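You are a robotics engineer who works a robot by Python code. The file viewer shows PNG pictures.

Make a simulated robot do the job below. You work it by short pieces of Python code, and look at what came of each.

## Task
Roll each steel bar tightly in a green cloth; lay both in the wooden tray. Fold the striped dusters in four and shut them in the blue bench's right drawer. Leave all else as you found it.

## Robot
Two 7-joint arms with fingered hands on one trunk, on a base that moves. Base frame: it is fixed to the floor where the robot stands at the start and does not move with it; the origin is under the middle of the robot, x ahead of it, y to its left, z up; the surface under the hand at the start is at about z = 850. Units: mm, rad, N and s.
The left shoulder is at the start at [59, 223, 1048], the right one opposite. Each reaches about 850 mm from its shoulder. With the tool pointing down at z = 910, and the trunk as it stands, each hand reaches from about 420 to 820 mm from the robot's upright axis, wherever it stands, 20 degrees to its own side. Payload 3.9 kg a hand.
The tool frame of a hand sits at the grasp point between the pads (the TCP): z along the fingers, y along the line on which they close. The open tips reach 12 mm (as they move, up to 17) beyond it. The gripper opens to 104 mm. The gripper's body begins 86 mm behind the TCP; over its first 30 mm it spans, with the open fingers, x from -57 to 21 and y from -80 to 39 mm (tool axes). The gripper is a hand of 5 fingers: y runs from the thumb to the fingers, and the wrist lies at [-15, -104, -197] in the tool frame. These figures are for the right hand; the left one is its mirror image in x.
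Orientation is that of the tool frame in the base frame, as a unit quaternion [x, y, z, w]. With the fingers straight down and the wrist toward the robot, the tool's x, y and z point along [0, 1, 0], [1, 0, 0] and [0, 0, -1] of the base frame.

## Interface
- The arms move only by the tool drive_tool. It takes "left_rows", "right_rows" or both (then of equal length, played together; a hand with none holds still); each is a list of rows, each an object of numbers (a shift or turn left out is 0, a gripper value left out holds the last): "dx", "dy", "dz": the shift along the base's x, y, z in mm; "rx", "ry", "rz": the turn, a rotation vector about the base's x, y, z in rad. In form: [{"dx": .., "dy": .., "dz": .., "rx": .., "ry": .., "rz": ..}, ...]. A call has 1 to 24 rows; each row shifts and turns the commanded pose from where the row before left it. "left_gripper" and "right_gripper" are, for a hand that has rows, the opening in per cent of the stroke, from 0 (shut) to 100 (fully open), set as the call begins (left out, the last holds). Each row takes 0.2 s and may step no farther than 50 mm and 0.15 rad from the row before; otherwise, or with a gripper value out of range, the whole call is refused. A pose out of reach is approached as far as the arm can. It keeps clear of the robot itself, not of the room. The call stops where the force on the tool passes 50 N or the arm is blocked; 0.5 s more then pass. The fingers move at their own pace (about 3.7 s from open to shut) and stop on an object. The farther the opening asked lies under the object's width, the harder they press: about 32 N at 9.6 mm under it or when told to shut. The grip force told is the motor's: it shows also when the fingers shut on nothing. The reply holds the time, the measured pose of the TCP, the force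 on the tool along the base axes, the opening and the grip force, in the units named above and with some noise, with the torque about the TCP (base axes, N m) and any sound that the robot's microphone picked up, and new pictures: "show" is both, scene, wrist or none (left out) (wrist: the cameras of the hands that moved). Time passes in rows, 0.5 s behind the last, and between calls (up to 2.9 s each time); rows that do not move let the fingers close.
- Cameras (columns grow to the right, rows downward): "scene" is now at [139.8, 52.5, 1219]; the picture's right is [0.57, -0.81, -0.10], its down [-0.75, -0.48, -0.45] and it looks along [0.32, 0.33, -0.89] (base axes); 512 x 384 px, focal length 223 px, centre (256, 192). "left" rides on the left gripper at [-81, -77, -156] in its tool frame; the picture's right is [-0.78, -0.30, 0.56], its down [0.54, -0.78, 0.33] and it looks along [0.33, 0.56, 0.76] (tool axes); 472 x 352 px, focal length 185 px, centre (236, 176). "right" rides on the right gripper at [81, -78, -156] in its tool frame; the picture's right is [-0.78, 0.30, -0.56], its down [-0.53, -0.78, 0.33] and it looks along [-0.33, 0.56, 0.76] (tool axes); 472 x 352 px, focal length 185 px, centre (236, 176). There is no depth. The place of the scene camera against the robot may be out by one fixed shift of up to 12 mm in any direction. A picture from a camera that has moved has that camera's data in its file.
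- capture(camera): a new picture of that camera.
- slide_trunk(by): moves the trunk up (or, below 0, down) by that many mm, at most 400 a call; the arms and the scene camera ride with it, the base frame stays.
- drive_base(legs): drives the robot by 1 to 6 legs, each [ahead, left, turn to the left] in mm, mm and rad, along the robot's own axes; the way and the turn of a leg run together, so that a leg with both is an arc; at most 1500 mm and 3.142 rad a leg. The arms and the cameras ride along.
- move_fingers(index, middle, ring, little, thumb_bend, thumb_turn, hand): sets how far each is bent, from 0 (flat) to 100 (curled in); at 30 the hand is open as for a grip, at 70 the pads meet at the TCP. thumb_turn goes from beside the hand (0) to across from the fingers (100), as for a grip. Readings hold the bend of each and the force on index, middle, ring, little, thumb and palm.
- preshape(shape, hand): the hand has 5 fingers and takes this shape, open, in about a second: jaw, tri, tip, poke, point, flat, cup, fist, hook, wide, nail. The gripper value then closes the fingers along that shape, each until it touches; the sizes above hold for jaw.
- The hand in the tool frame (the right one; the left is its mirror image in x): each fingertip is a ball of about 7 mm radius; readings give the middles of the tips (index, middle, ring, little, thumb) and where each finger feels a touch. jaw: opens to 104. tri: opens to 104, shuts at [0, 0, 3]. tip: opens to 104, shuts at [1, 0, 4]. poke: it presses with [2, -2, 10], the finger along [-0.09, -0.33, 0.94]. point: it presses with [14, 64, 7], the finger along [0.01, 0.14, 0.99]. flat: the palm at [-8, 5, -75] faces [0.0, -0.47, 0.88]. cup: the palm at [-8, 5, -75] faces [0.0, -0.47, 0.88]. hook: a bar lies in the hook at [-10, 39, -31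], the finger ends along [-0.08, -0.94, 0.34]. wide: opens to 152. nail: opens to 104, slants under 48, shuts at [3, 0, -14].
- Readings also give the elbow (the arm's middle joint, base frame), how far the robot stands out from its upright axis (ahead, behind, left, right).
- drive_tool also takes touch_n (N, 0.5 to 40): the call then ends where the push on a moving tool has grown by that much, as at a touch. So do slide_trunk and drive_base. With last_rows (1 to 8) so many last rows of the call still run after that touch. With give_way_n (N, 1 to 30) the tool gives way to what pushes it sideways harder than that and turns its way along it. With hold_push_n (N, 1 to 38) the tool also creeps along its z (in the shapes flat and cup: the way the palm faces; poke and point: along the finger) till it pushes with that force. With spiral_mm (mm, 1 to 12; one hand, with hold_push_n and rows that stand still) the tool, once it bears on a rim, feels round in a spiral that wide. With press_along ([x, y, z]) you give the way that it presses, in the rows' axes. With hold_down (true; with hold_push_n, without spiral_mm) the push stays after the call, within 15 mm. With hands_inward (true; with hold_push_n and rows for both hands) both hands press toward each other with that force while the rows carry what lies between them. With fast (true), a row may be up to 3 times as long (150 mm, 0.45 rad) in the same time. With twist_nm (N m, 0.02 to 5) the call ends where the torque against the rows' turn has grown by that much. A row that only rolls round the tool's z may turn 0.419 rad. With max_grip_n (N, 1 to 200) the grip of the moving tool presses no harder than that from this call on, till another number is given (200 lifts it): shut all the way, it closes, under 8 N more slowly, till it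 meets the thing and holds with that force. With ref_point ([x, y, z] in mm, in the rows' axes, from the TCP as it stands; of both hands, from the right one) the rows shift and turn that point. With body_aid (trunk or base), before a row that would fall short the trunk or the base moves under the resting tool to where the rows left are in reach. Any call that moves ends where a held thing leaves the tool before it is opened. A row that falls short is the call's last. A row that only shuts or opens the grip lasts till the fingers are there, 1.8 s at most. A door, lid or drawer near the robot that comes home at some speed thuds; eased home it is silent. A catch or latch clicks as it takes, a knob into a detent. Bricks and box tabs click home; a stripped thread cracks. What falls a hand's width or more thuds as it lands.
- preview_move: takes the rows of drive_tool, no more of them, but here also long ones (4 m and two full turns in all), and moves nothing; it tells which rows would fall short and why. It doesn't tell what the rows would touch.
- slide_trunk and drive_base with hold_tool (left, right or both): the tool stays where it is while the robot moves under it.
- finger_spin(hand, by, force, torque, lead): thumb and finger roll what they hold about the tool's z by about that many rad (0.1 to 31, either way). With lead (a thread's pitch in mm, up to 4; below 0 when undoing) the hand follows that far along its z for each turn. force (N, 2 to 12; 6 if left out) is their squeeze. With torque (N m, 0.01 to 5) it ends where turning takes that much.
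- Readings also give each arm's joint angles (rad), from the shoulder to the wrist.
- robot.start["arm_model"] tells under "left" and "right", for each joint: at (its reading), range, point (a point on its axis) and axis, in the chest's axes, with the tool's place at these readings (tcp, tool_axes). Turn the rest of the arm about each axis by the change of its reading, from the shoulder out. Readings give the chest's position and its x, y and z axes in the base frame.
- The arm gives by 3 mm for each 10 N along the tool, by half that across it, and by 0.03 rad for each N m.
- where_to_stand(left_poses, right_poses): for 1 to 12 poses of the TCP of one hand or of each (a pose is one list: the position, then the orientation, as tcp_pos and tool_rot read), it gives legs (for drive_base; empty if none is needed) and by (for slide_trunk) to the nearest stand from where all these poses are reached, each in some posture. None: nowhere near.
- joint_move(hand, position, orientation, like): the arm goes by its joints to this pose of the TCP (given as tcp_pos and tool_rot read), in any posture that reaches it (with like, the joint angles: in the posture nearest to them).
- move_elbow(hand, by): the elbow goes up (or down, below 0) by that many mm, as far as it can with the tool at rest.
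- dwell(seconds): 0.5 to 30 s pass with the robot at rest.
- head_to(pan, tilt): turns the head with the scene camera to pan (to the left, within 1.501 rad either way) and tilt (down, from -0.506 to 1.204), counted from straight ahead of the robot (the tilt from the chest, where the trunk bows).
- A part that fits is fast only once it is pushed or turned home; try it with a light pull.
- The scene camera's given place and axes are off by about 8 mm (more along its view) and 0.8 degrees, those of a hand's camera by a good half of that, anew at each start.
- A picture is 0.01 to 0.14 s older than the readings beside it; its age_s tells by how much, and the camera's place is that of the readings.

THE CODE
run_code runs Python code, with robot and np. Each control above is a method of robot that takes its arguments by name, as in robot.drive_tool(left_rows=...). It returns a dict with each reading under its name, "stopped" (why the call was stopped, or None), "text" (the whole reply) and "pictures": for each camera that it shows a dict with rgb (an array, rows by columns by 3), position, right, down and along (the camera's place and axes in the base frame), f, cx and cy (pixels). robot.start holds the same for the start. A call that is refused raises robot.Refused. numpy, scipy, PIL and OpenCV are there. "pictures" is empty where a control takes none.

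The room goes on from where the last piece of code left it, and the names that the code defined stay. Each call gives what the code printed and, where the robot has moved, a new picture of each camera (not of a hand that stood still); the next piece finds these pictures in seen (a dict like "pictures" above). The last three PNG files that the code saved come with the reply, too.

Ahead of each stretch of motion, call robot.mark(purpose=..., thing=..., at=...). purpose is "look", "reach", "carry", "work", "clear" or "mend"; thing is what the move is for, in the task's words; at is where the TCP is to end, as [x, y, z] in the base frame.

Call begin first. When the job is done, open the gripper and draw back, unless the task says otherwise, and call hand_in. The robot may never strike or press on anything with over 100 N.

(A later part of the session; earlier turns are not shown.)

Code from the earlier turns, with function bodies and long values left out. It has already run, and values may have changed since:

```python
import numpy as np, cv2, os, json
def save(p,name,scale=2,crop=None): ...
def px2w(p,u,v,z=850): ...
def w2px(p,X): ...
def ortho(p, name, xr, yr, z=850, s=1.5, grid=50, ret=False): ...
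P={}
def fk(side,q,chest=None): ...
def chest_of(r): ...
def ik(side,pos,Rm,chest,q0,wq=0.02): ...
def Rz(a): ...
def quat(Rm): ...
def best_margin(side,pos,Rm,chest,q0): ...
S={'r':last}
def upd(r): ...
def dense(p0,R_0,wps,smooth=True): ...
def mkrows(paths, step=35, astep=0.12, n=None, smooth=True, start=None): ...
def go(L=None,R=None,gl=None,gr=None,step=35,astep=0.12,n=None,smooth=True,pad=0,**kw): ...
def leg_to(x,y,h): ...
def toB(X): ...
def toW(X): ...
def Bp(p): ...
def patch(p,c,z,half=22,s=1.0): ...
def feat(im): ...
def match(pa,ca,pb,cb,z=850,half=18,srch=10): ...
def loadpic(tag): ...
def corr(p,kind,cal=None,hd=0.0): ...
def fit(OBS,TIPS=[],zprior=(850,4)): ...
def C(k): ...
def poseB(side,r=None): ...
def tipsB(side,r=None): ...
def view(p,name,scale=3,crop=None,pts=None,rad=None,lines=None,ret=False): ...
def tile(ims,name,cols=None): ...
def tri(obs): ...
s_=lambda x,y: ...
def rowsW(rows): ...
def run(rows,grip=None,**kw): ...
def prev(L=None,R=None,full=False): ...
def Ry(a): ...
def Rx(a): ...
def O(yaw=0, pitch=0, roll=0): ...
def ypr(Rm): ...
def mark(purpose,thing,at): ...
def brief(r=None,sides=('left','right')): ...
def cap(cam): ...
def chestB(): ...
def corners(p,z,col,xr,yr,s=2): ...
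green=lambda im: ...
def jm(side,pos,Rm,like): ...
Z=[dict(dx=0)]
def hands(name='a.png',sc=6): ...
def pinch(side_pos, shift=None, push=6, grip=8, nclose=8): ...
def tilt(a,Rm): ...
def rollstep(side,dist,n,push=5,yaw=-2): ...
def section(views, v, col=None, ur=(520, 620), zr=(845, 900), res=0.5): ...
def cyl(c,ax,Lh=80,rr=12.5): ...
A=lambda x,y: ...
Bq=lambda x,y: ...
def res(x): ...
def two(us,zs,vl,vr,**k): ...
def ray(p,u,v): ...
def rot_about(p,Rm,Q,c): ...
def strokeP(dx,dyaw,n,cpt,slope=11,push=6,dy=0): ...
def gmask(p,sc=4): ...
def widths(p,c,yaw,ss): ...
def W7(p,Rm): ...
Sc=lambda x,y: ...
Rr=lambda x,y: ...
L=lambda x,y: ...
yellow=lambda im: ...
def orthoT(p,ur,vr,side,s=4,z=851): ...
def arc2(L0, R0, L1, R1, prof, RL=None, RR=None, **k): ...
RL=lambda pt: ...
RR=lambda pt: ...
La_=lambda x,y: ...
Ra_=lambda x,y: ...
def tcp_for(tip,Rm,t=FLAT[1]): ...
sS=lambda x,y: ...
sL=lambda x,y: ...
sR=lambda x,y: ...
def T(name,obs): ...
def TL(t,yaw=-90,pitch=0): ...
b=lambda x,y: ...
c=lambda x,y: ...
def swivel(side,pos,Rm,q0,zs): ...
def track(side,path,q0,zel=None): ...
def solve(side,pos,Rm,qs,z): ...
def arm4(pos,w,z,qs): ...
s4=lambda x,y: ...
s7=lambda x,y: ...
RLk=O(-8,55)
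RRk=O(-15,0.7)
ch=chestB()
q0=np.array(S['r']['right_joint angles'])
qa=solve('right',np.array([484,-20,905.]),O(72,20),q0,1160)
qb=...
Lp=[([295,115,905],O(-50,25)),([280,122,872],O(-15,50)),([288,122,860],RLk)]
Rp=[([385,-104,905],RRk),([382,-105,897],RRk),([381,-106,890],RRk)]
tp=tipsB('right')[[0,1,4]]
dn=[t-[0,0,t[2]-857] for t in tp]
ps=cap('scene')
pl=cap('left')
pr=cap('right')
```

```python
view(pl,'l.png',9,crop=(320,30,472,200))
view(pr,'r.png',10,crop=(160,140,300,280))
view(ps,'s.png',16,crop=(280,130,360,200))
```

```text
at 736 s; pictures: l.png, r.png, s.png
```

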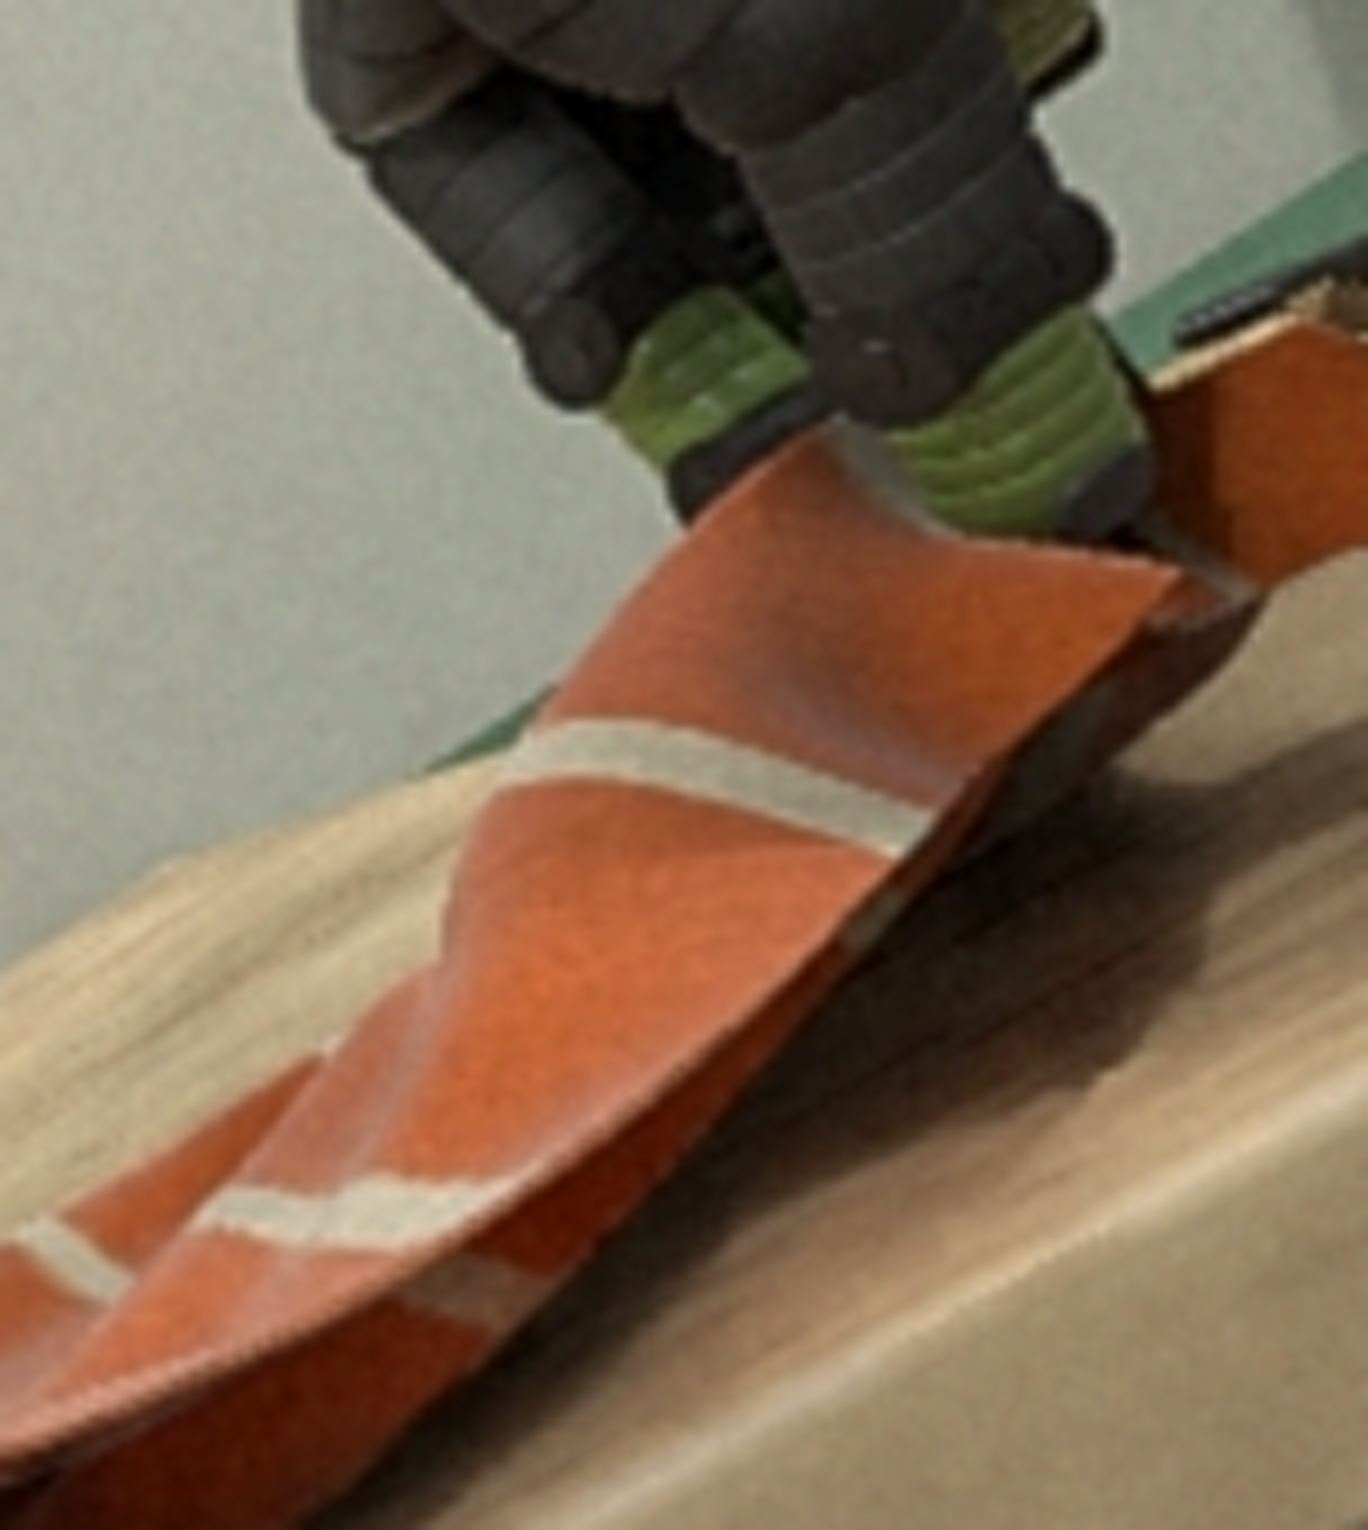

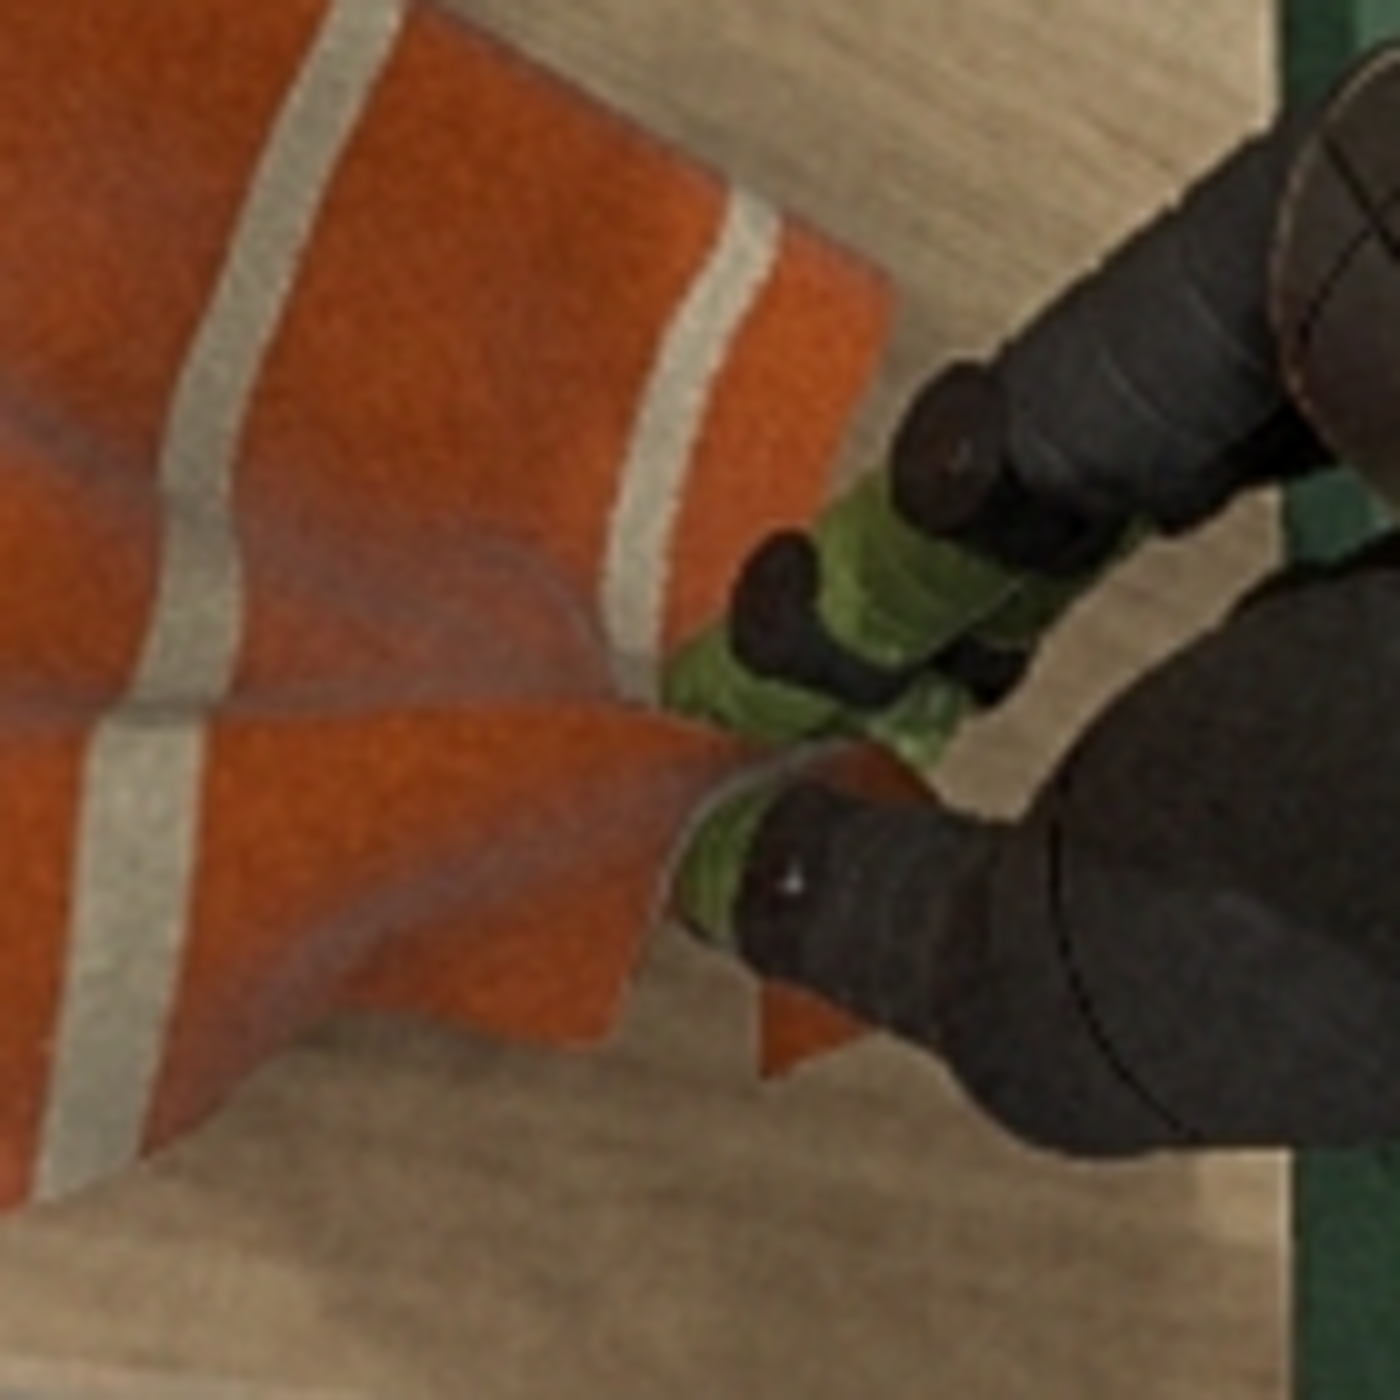

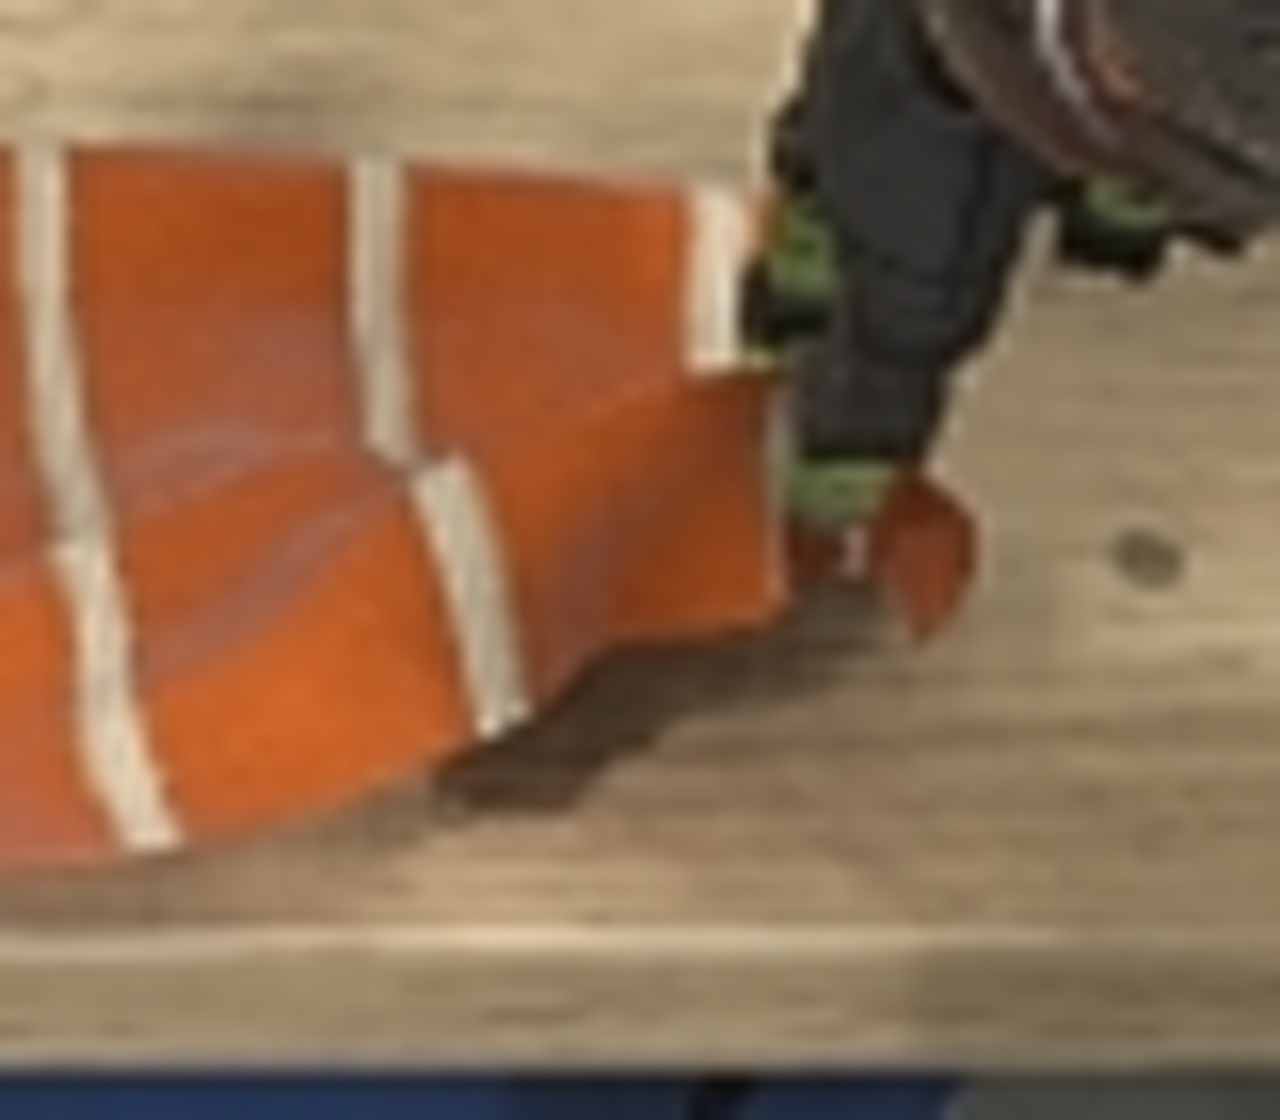

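```python
Lp=[([315,134,900],O(-8,54)),([298,138,885],RLk)]
Rp=[([372,-114,895],O(-8,0)),([350,-117,882],O(-5,0))]
prev(L=Lp,R=Rp)
mark('mend','striped duster (orange)',[298,138,885])
go(L=Lp,R=Rp,step=12,pad=1)
brief()
ps=cap('scene'); pl=cap('left'); pr=cap('right')
view(pl,'l.png',5,crop=(170,40,472,320))
ortho(ps,'o.png',(280,560),(-160,200),z=855,s=4,grid=20)
```

```text
PREV: every row is in reach
t 737.7 stopped: None
  left [298.4 139.1 885.4] [-8.2 55.   0.4] F [ 1.  -0.1 -0.7] gap 0.0 grip 10.7 ff [0.1, 0.1, 0.0, 0.1, 0.0, 0.1] elb [-124.  376.  798.] m 0.15 j4
  right [ 349.4 -116.1  882.8] [-4.9 -0.1  0.1] F [-0.1  0.3 -0.2] gap 0.0 grip 11.0 ff [0.1, 0.0, 0.1, 0.1, 0.0, 0.0] elb [ 127. -398. 1038.] m 0.30 j4
at 738 s; pictures: scene, right, left, l.png, o.png
```

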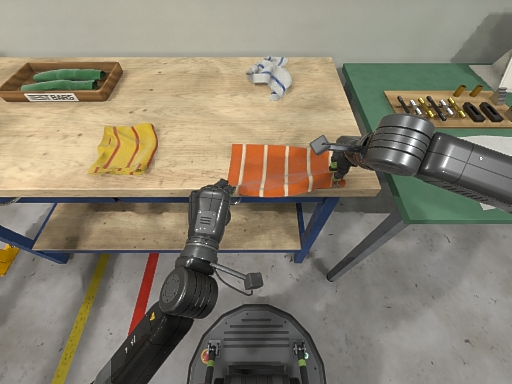

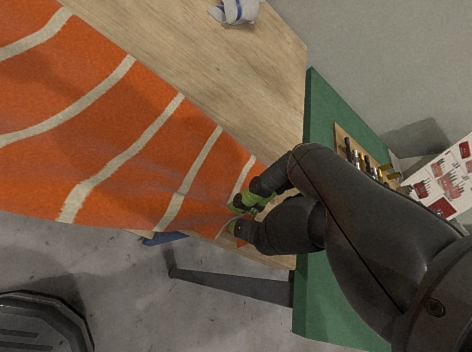

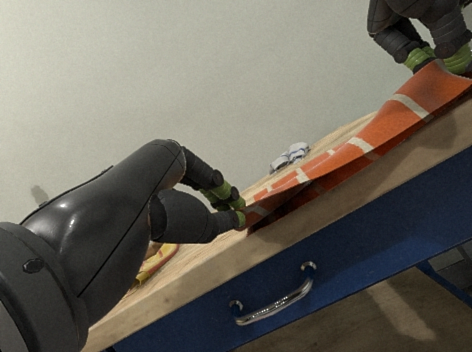

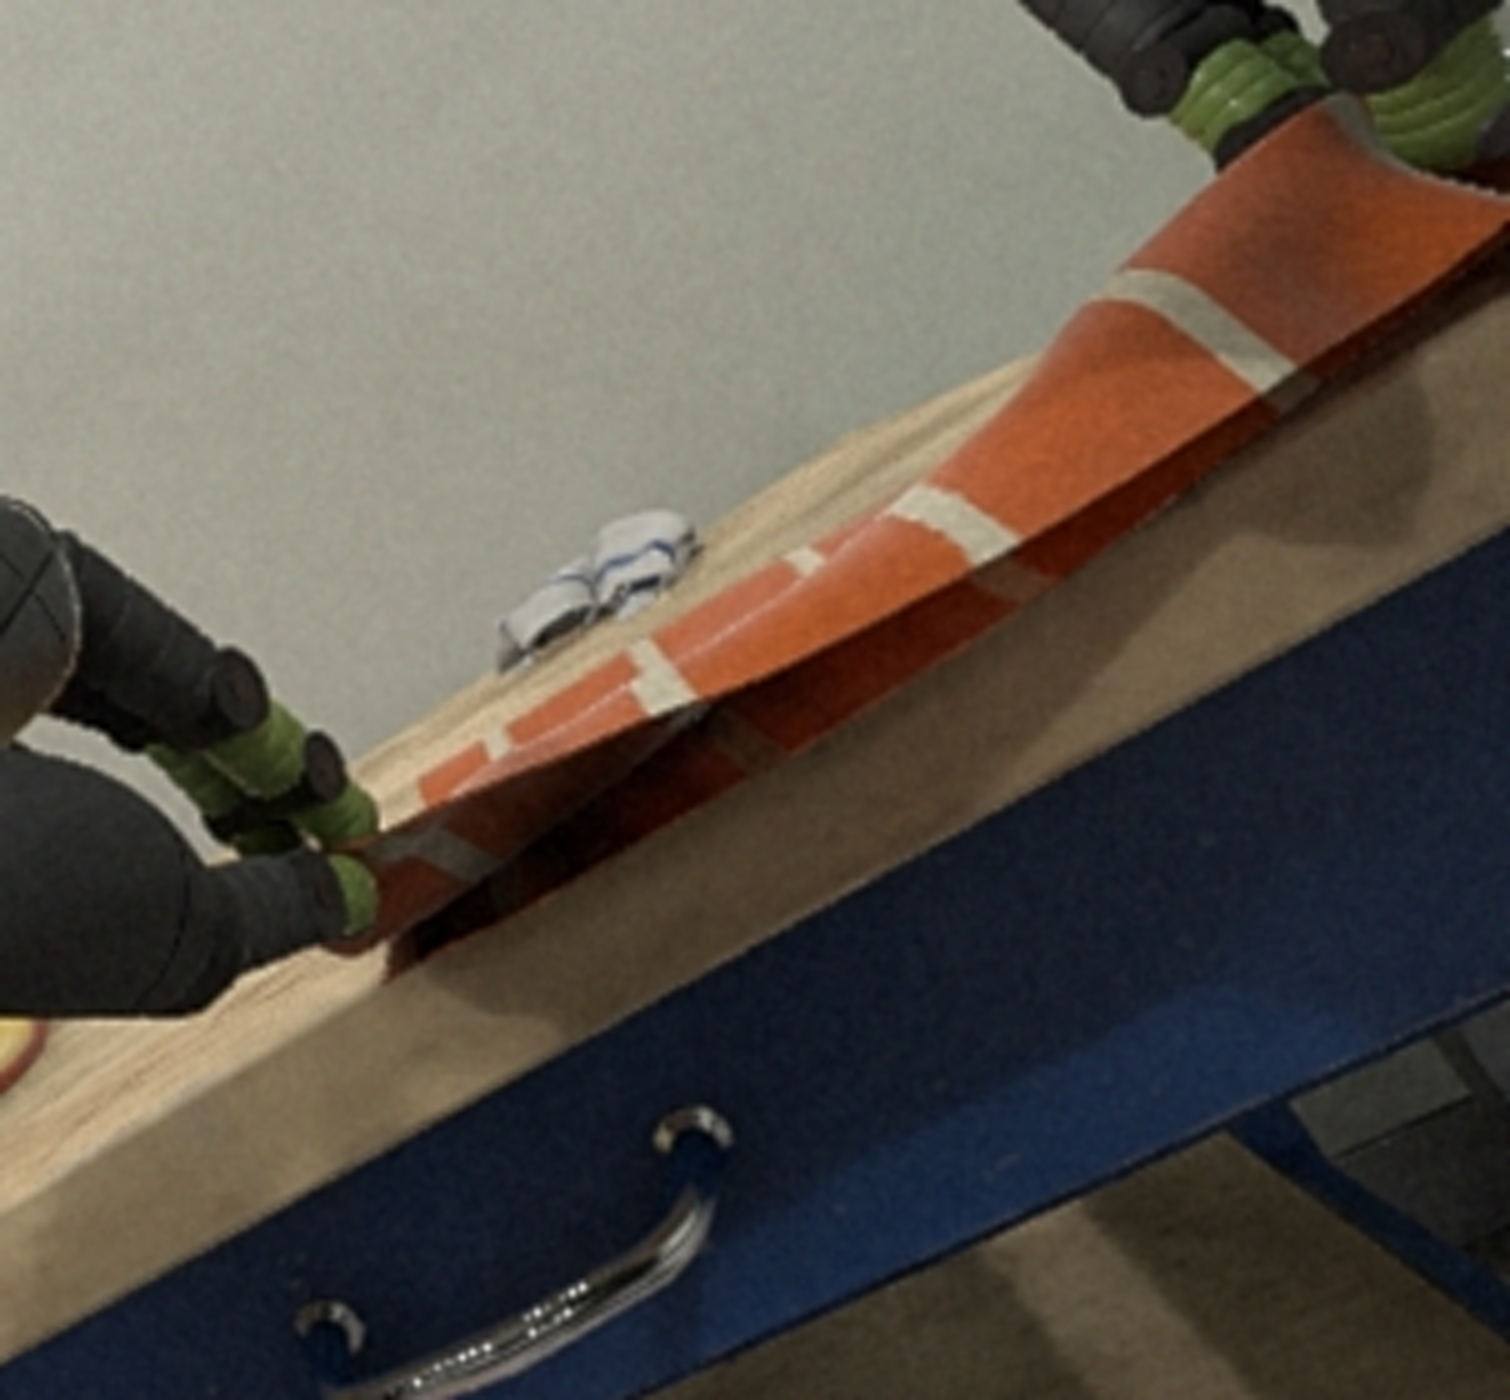

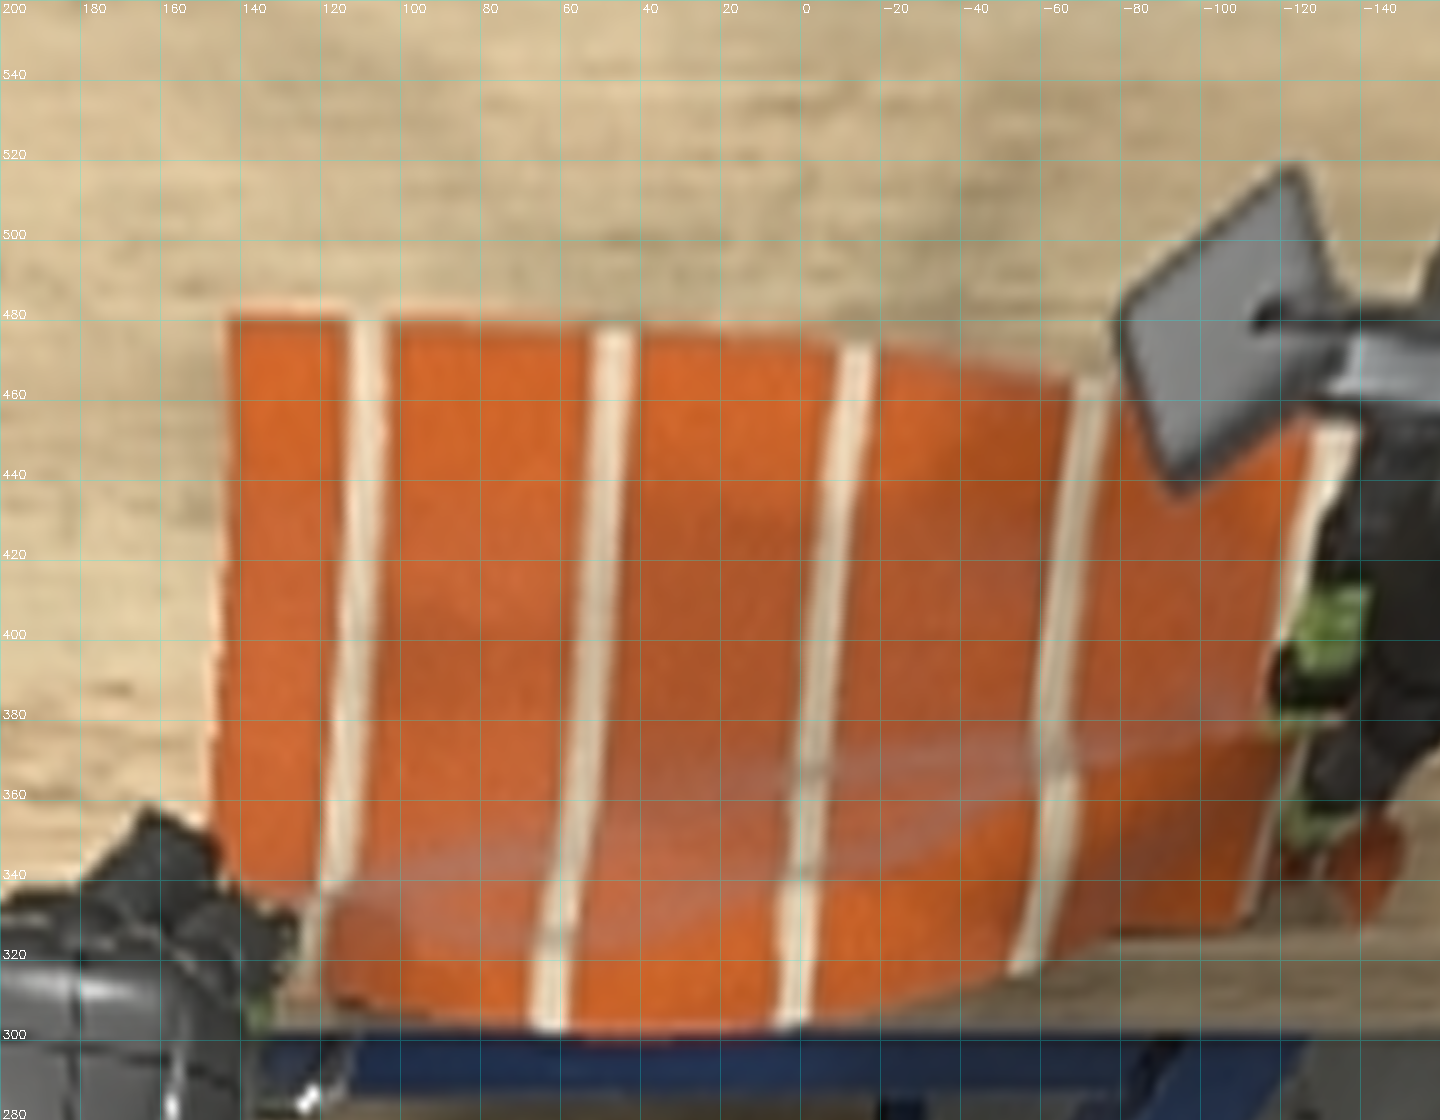

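```python
print(np.round(px2w(pl,247.6,237,851)))
upd(robot.drive_base(legs=[[-30,0,0]]))
brief(); print(toB(list(S['r']['robot x, y, heading'][:2])+[0]))
ps=cap('scene'); pl=cap('left'); pr=cap('right')
view(pl,'l.png',5,crop=(170,40,472,320))
ortho(ps,'o.png',(250,530),(-160,200),z=855,s=4,grid=20)
```

```text
[311. 145. 851.]
t 739.4 stopped: None
  left [266.9 139.  885.9] [-8.4 55.   0.4] F [ 0.4  0.  -0.5] gap 0.0 grip 10.9 ff [0.1, 0.0, 0.0, 0.0, 0.0, 0.1] elb [-155.  375.  798.] m 0.15 j4
  right [ 317.9 -116.2  883.3] [-4.9  0.   0.2] F [-0.3  0.5 -0.1] gap 0.0 grip 11.1 ff [0.0, 0.1, 0.1, 0.1, 0.0, 0.0] elb [  97. -398. 1038.] m 0.30 j4
[-140.93817969   76.94874597    0.        ]
at 740 s; pictures: scene, right, left, l.png, o.png
```

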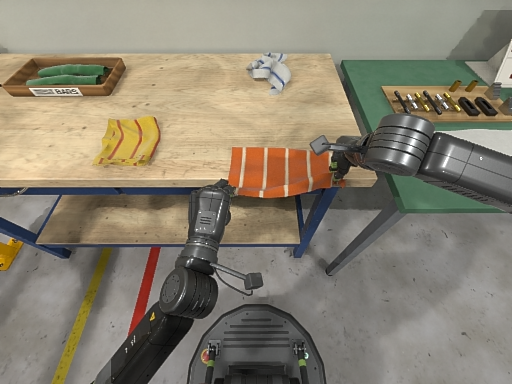

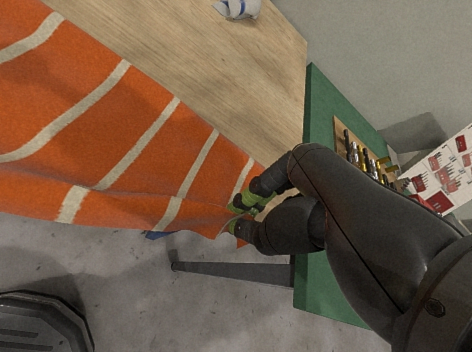

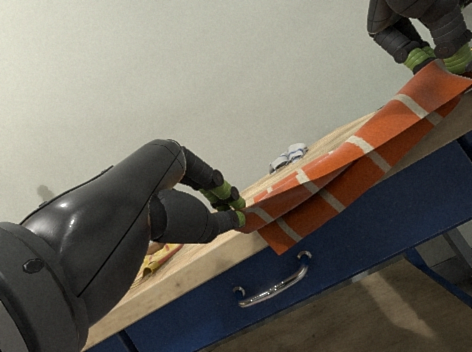

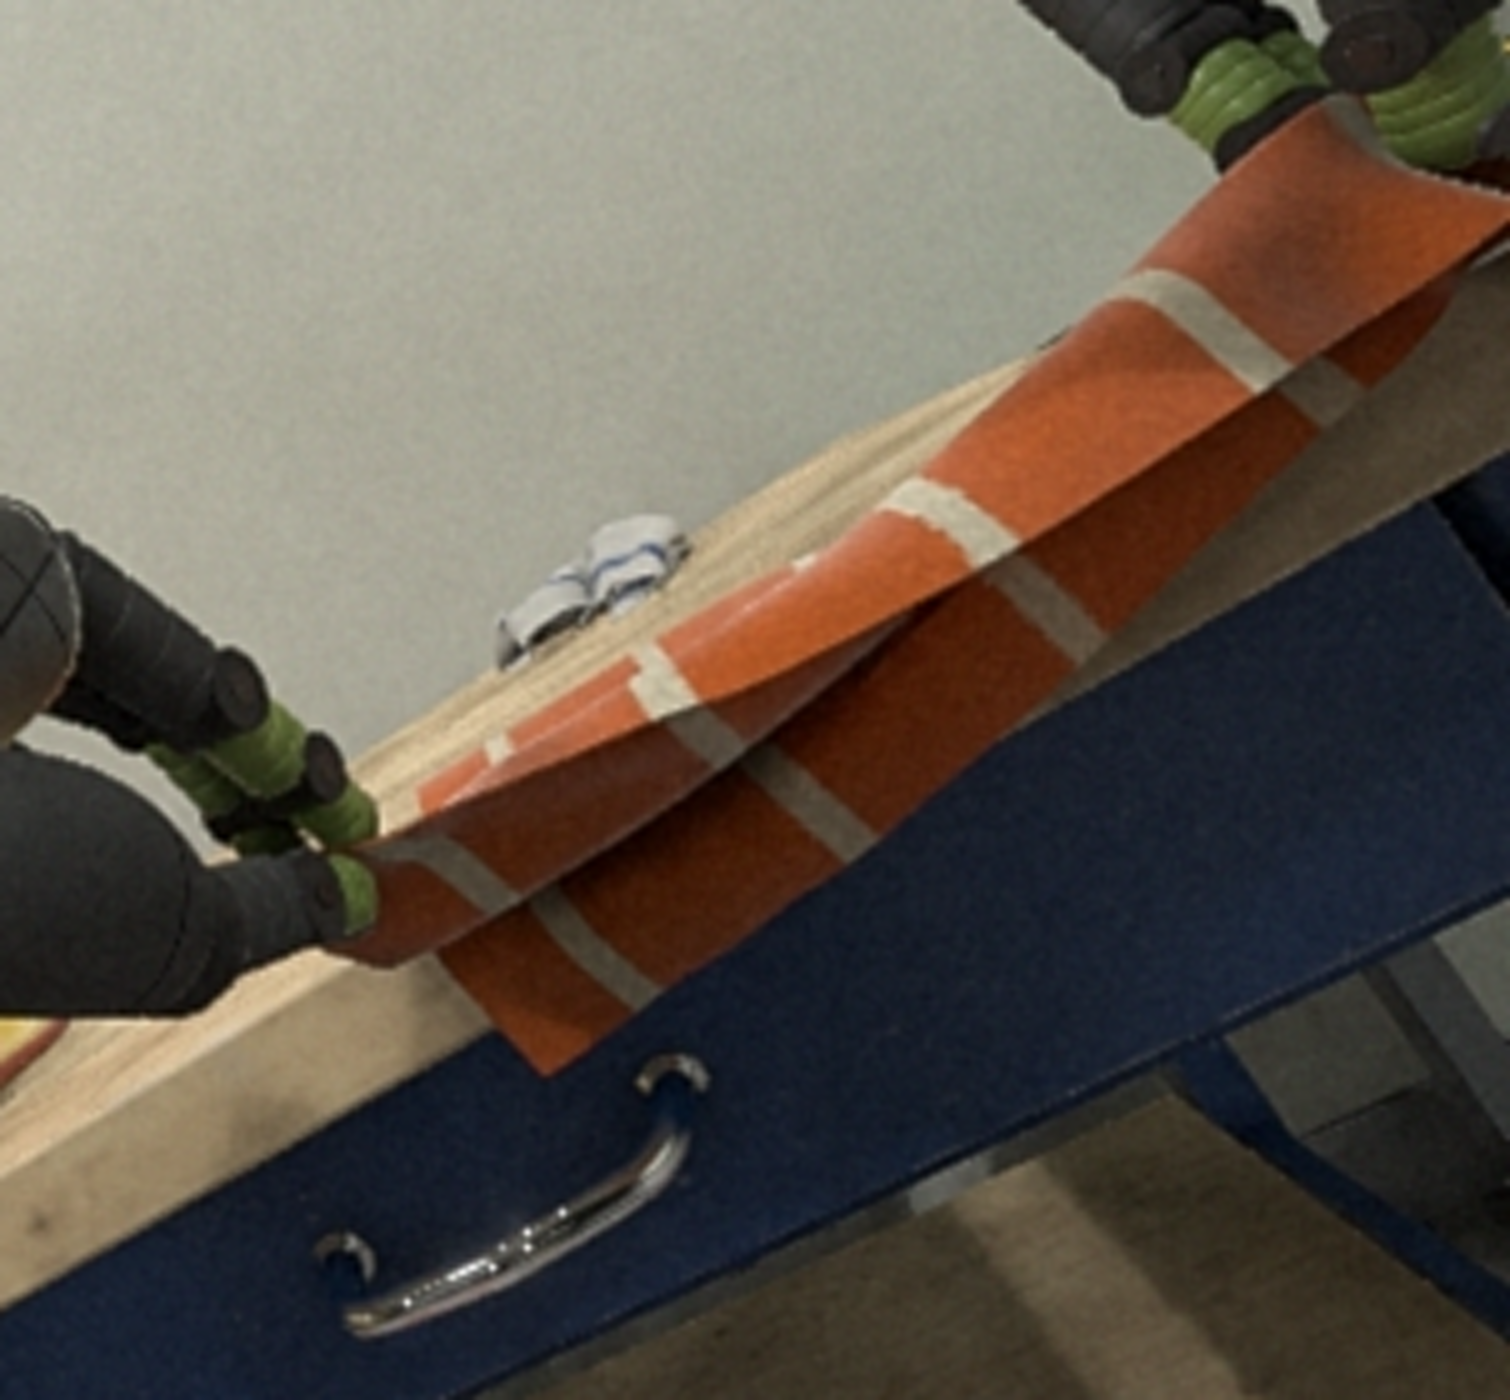

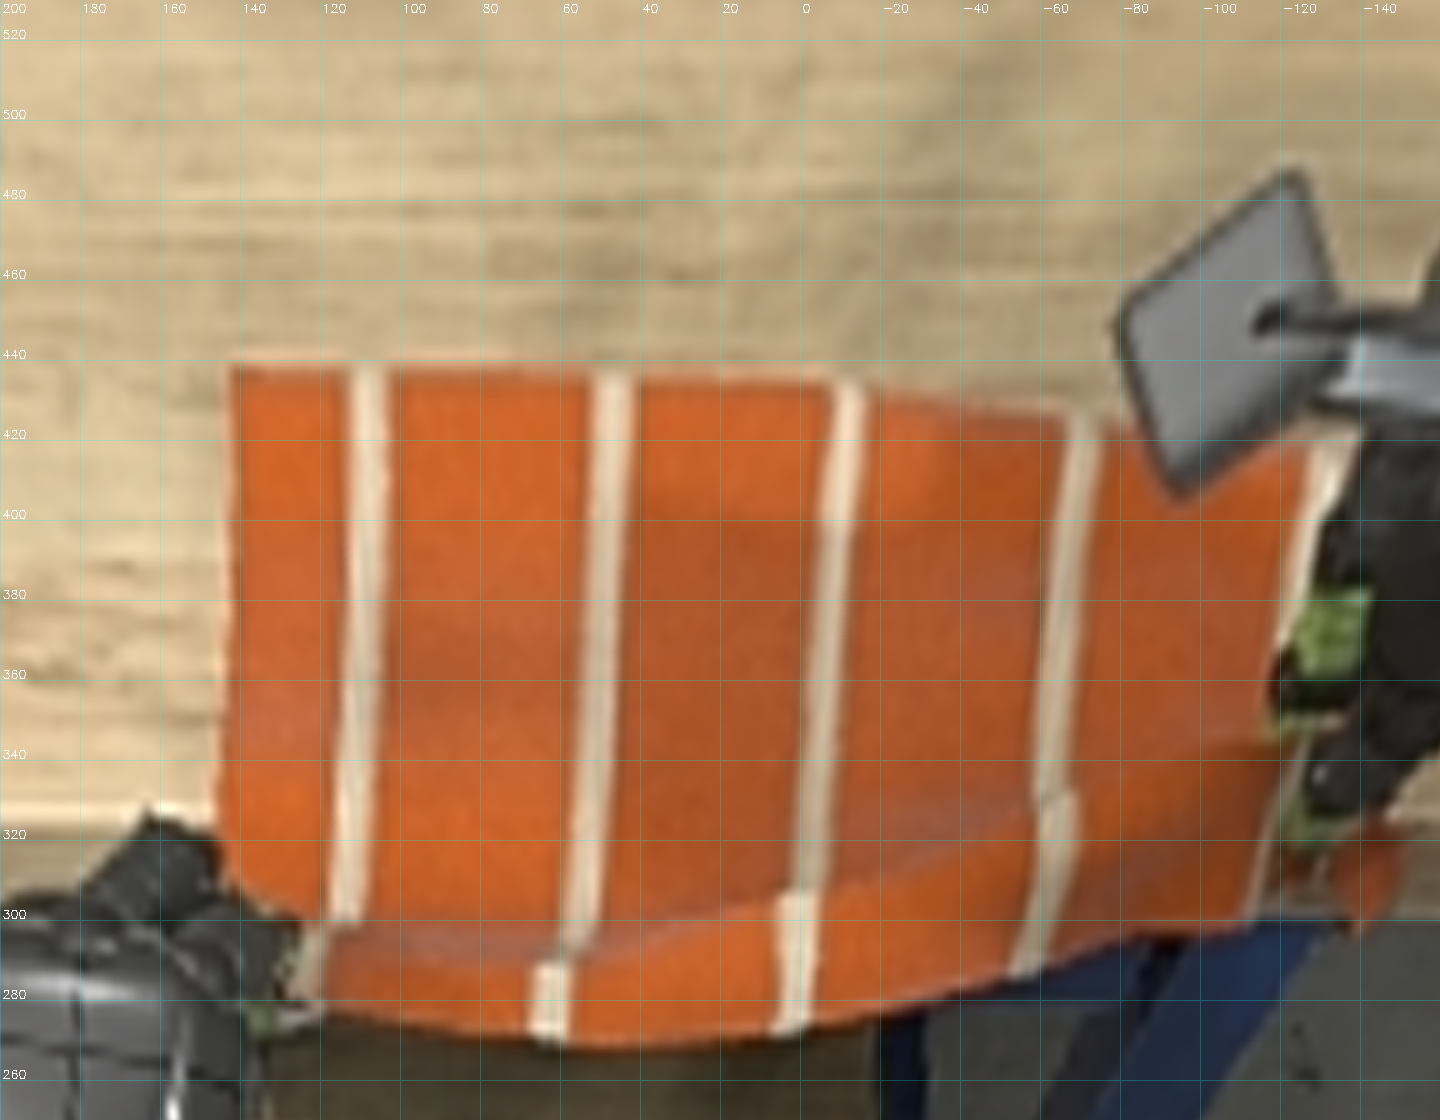

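```python
RLp=O(-8,48)
mark('mend','striped duster (orange)',[343,131,876])
go(L=[([262,137,870],RLk)],R=[([322,-117,866],None)],step=10)
run({'left':Z*3},{'left':22})
go(L=[([275,133,880],O(-8,52)),([343,131,881],RLp)],step=14)
run({'left':Z*4},hold_push_n=4,hold_down=True,press_along=[0,0,-1])
brief(); print(tipsB('left')[[0,1,4]].round(1))
ps=cap('scene'); pl=cap('left'); pr=cap('right')
view(pl,'l.png',5,crop=(130,40,432,320))
ortho(ps,'o.png',(250,530),(-160,200),z=855,s=4,grid=20)
```

```text
t 746.3 stopped: None
  left [343.9 131.  875.3] [-7.8 47.8 -0.1] F [-0.1 -0.1  1.7] gap 22.1 grip 0.0 ff [0.0, 0.0, 0.1, 0.0, 0.1, 0.1] elb [-64. 363. 794.] m 0.31 j4
  right [ 322.8 -117.4  865.6] [-4.9 -0.1  0.1] F [-0.4  0.4  0.3] gap 0.0 grip 11.3 ff [0.1, 0.1, 0.0, 0.0, 0.0, 0.1] elb [  95. -398. 1031.] m 0.32 j4
[[357.7 119.8 887.2]
 [360.7 137.5 885. ]
 [333.4 132.5 860.6]]
at 747 s; pictures: scene, right, left, l.png, o.png
```

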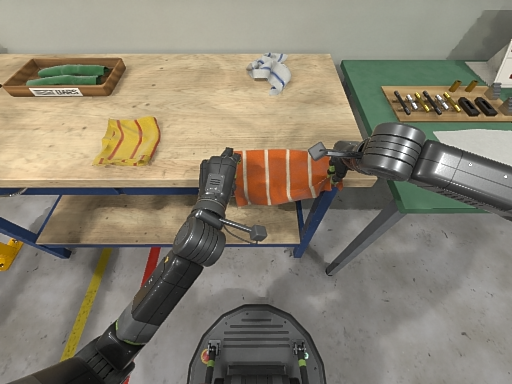

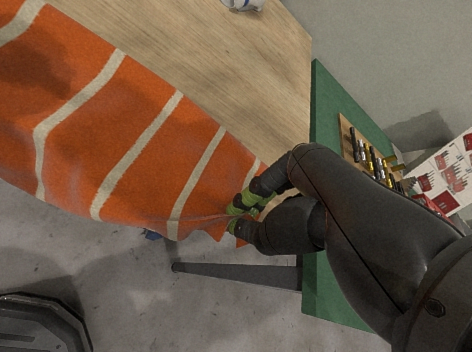

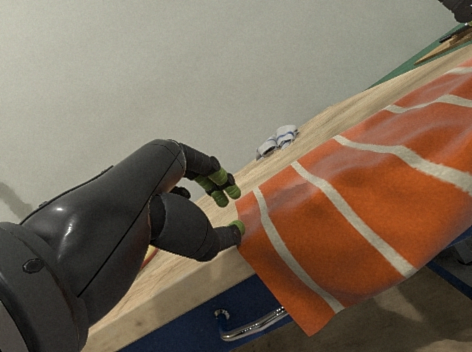

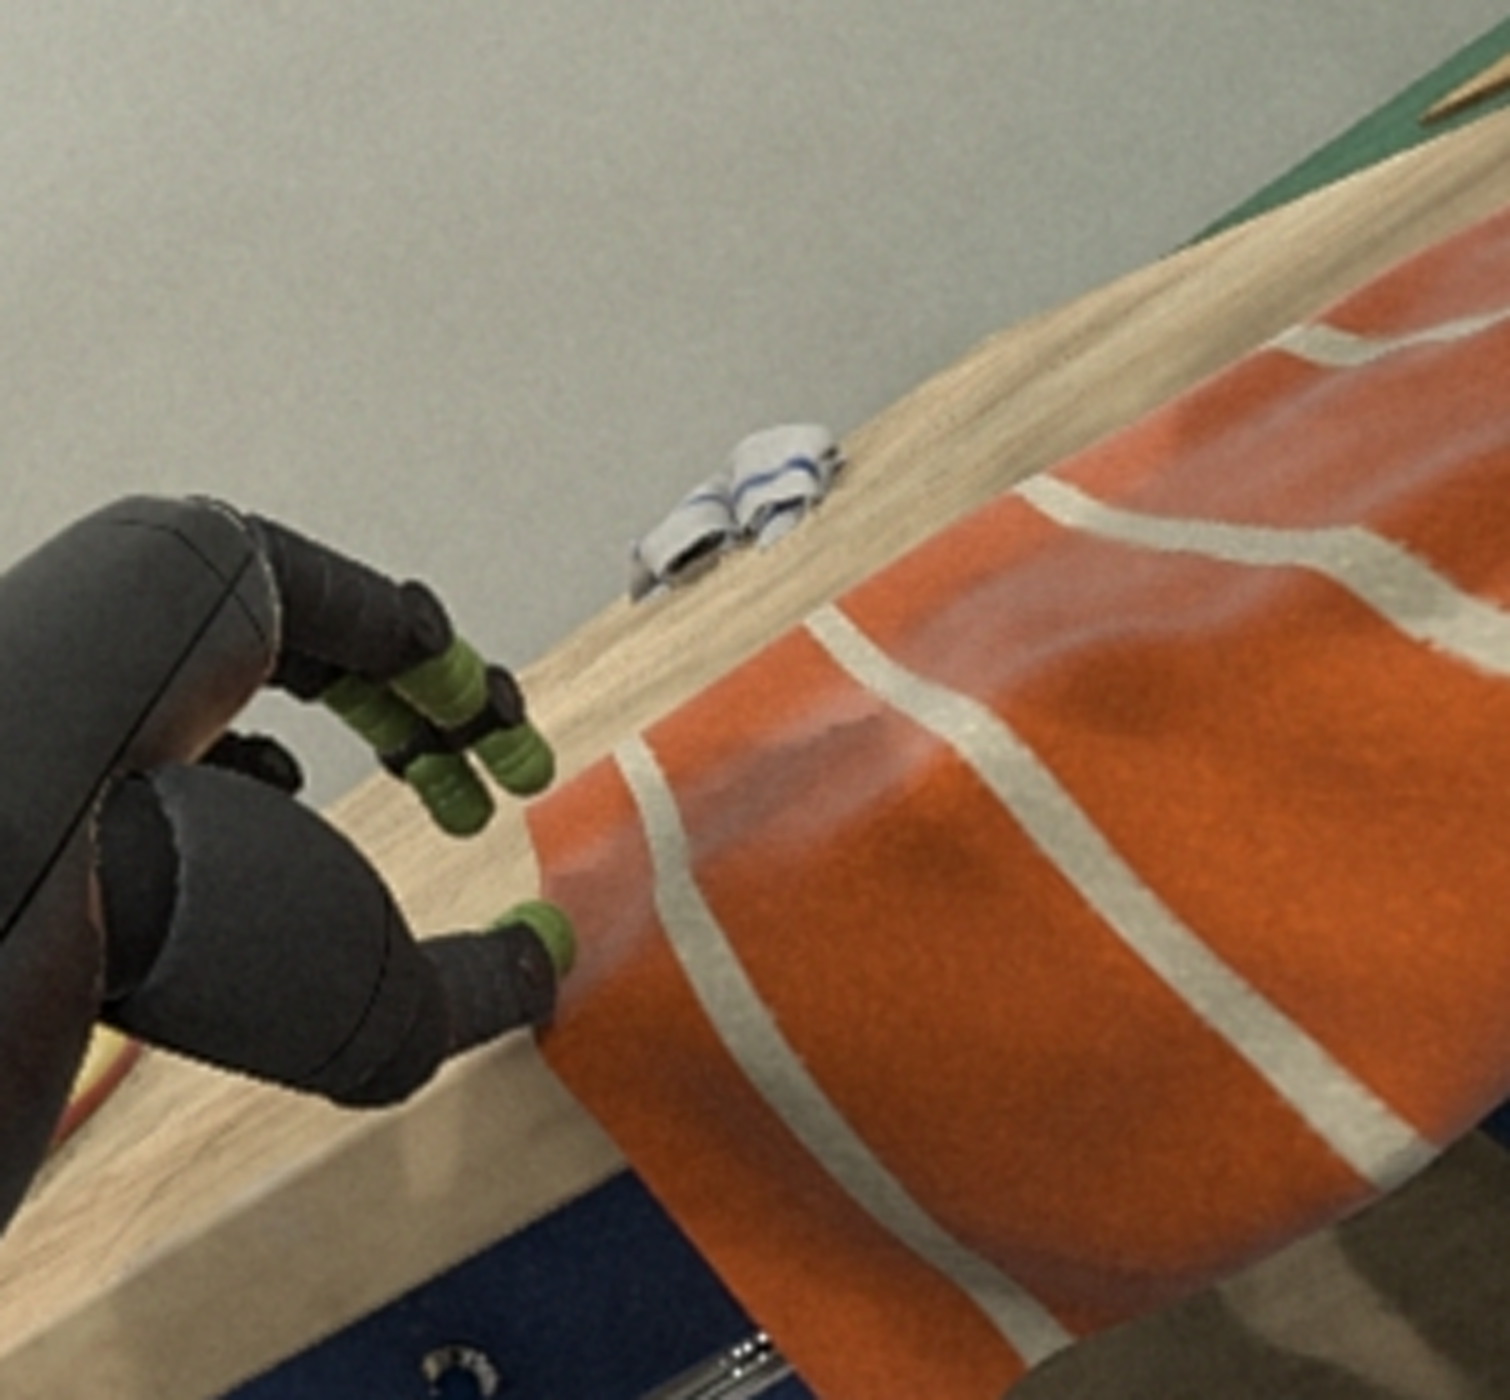

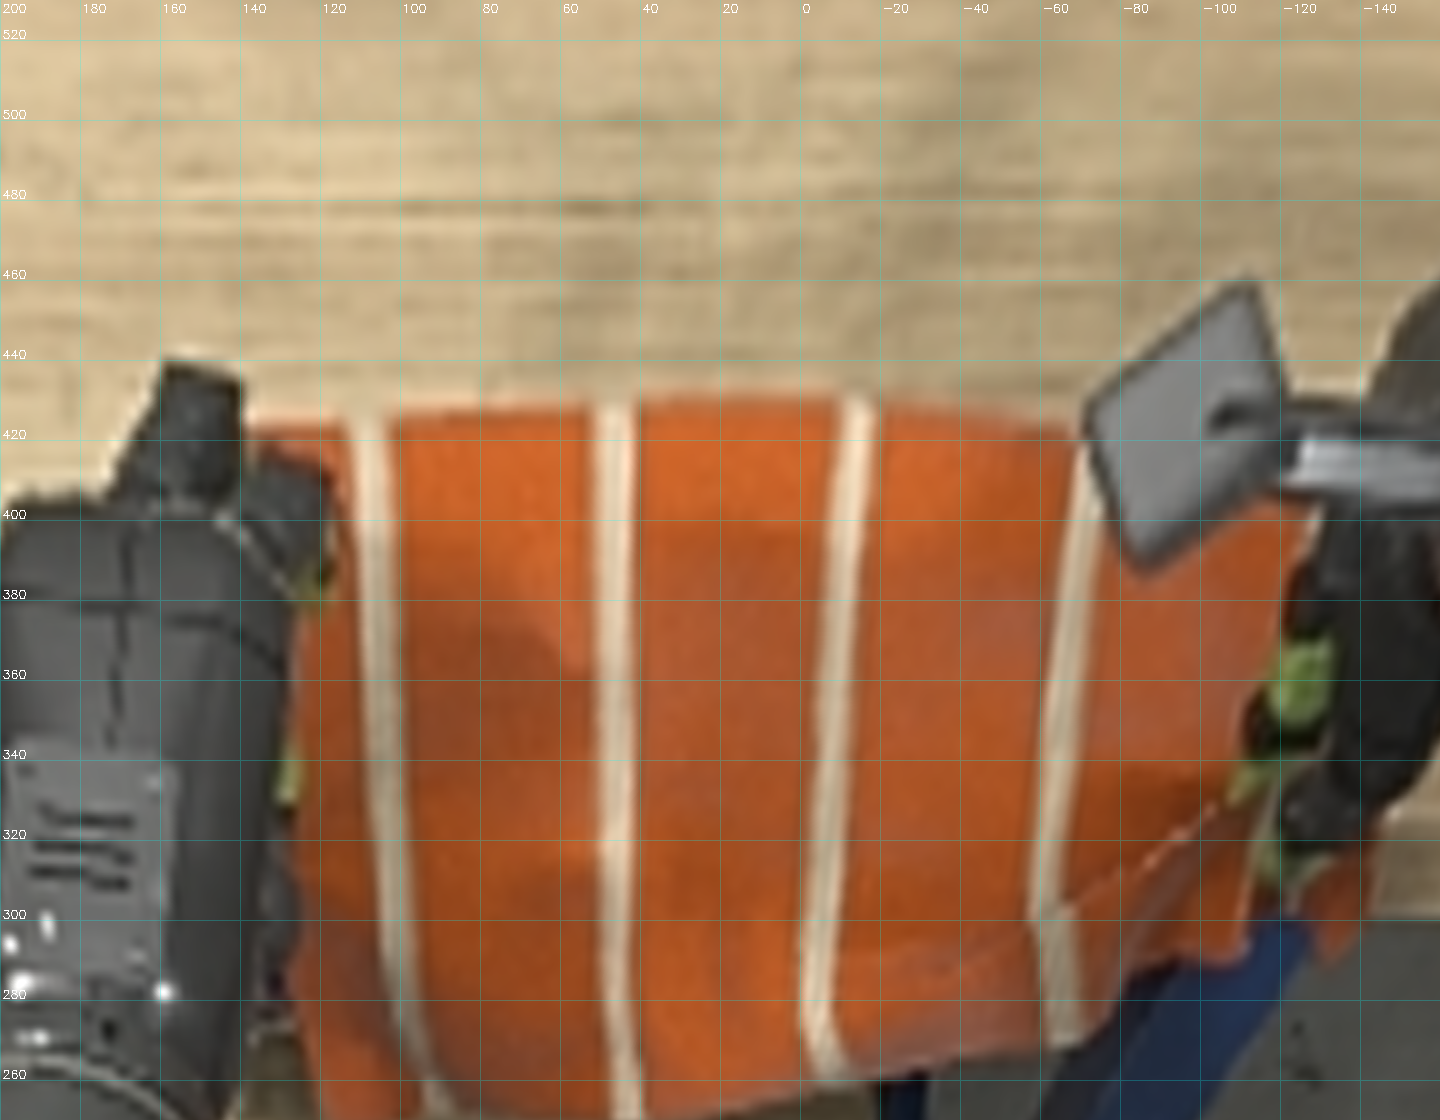

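```python
mark('mend','striped duster (orange)',[371,-10,868])
run({'left':[dict(dz=-1.5)]*1+Z},)
upd(robot.drive_base(legs=[[46,0,0]]))
brief()
pL=poseB('left',S['r'])[0]; pR=poseB('right',S['r'])[0]
ps=cap('scene'); ortho(ps,'o.png',(250,530),(-160,200),z=855,s=3,grid=20)
```

```text
t 749.2 stopped: None
  left [387.4 131.3 875.5] [-7.7 48.  -0.4] F [0.  0.2 6.9] gap 24.8 grip 0.1 ff [0.1, 0.0, 0.0, 0.0, 0.0, 0.1] elb [-20. 363. 794.] m 0.31 j4
  right [ 367.7 -116.8  867.3] [-4.9  0.   0.2] F [-1.3  0.2  3.6] gap 0.0 grip 11.0 ff [0.0, 0.0, 0.1, 0.0, 0.0, 0.1] elb [ 140. -397. 1031.] m 0.32 j4
at 750 s; pictures: scene, right, left, o.png
```

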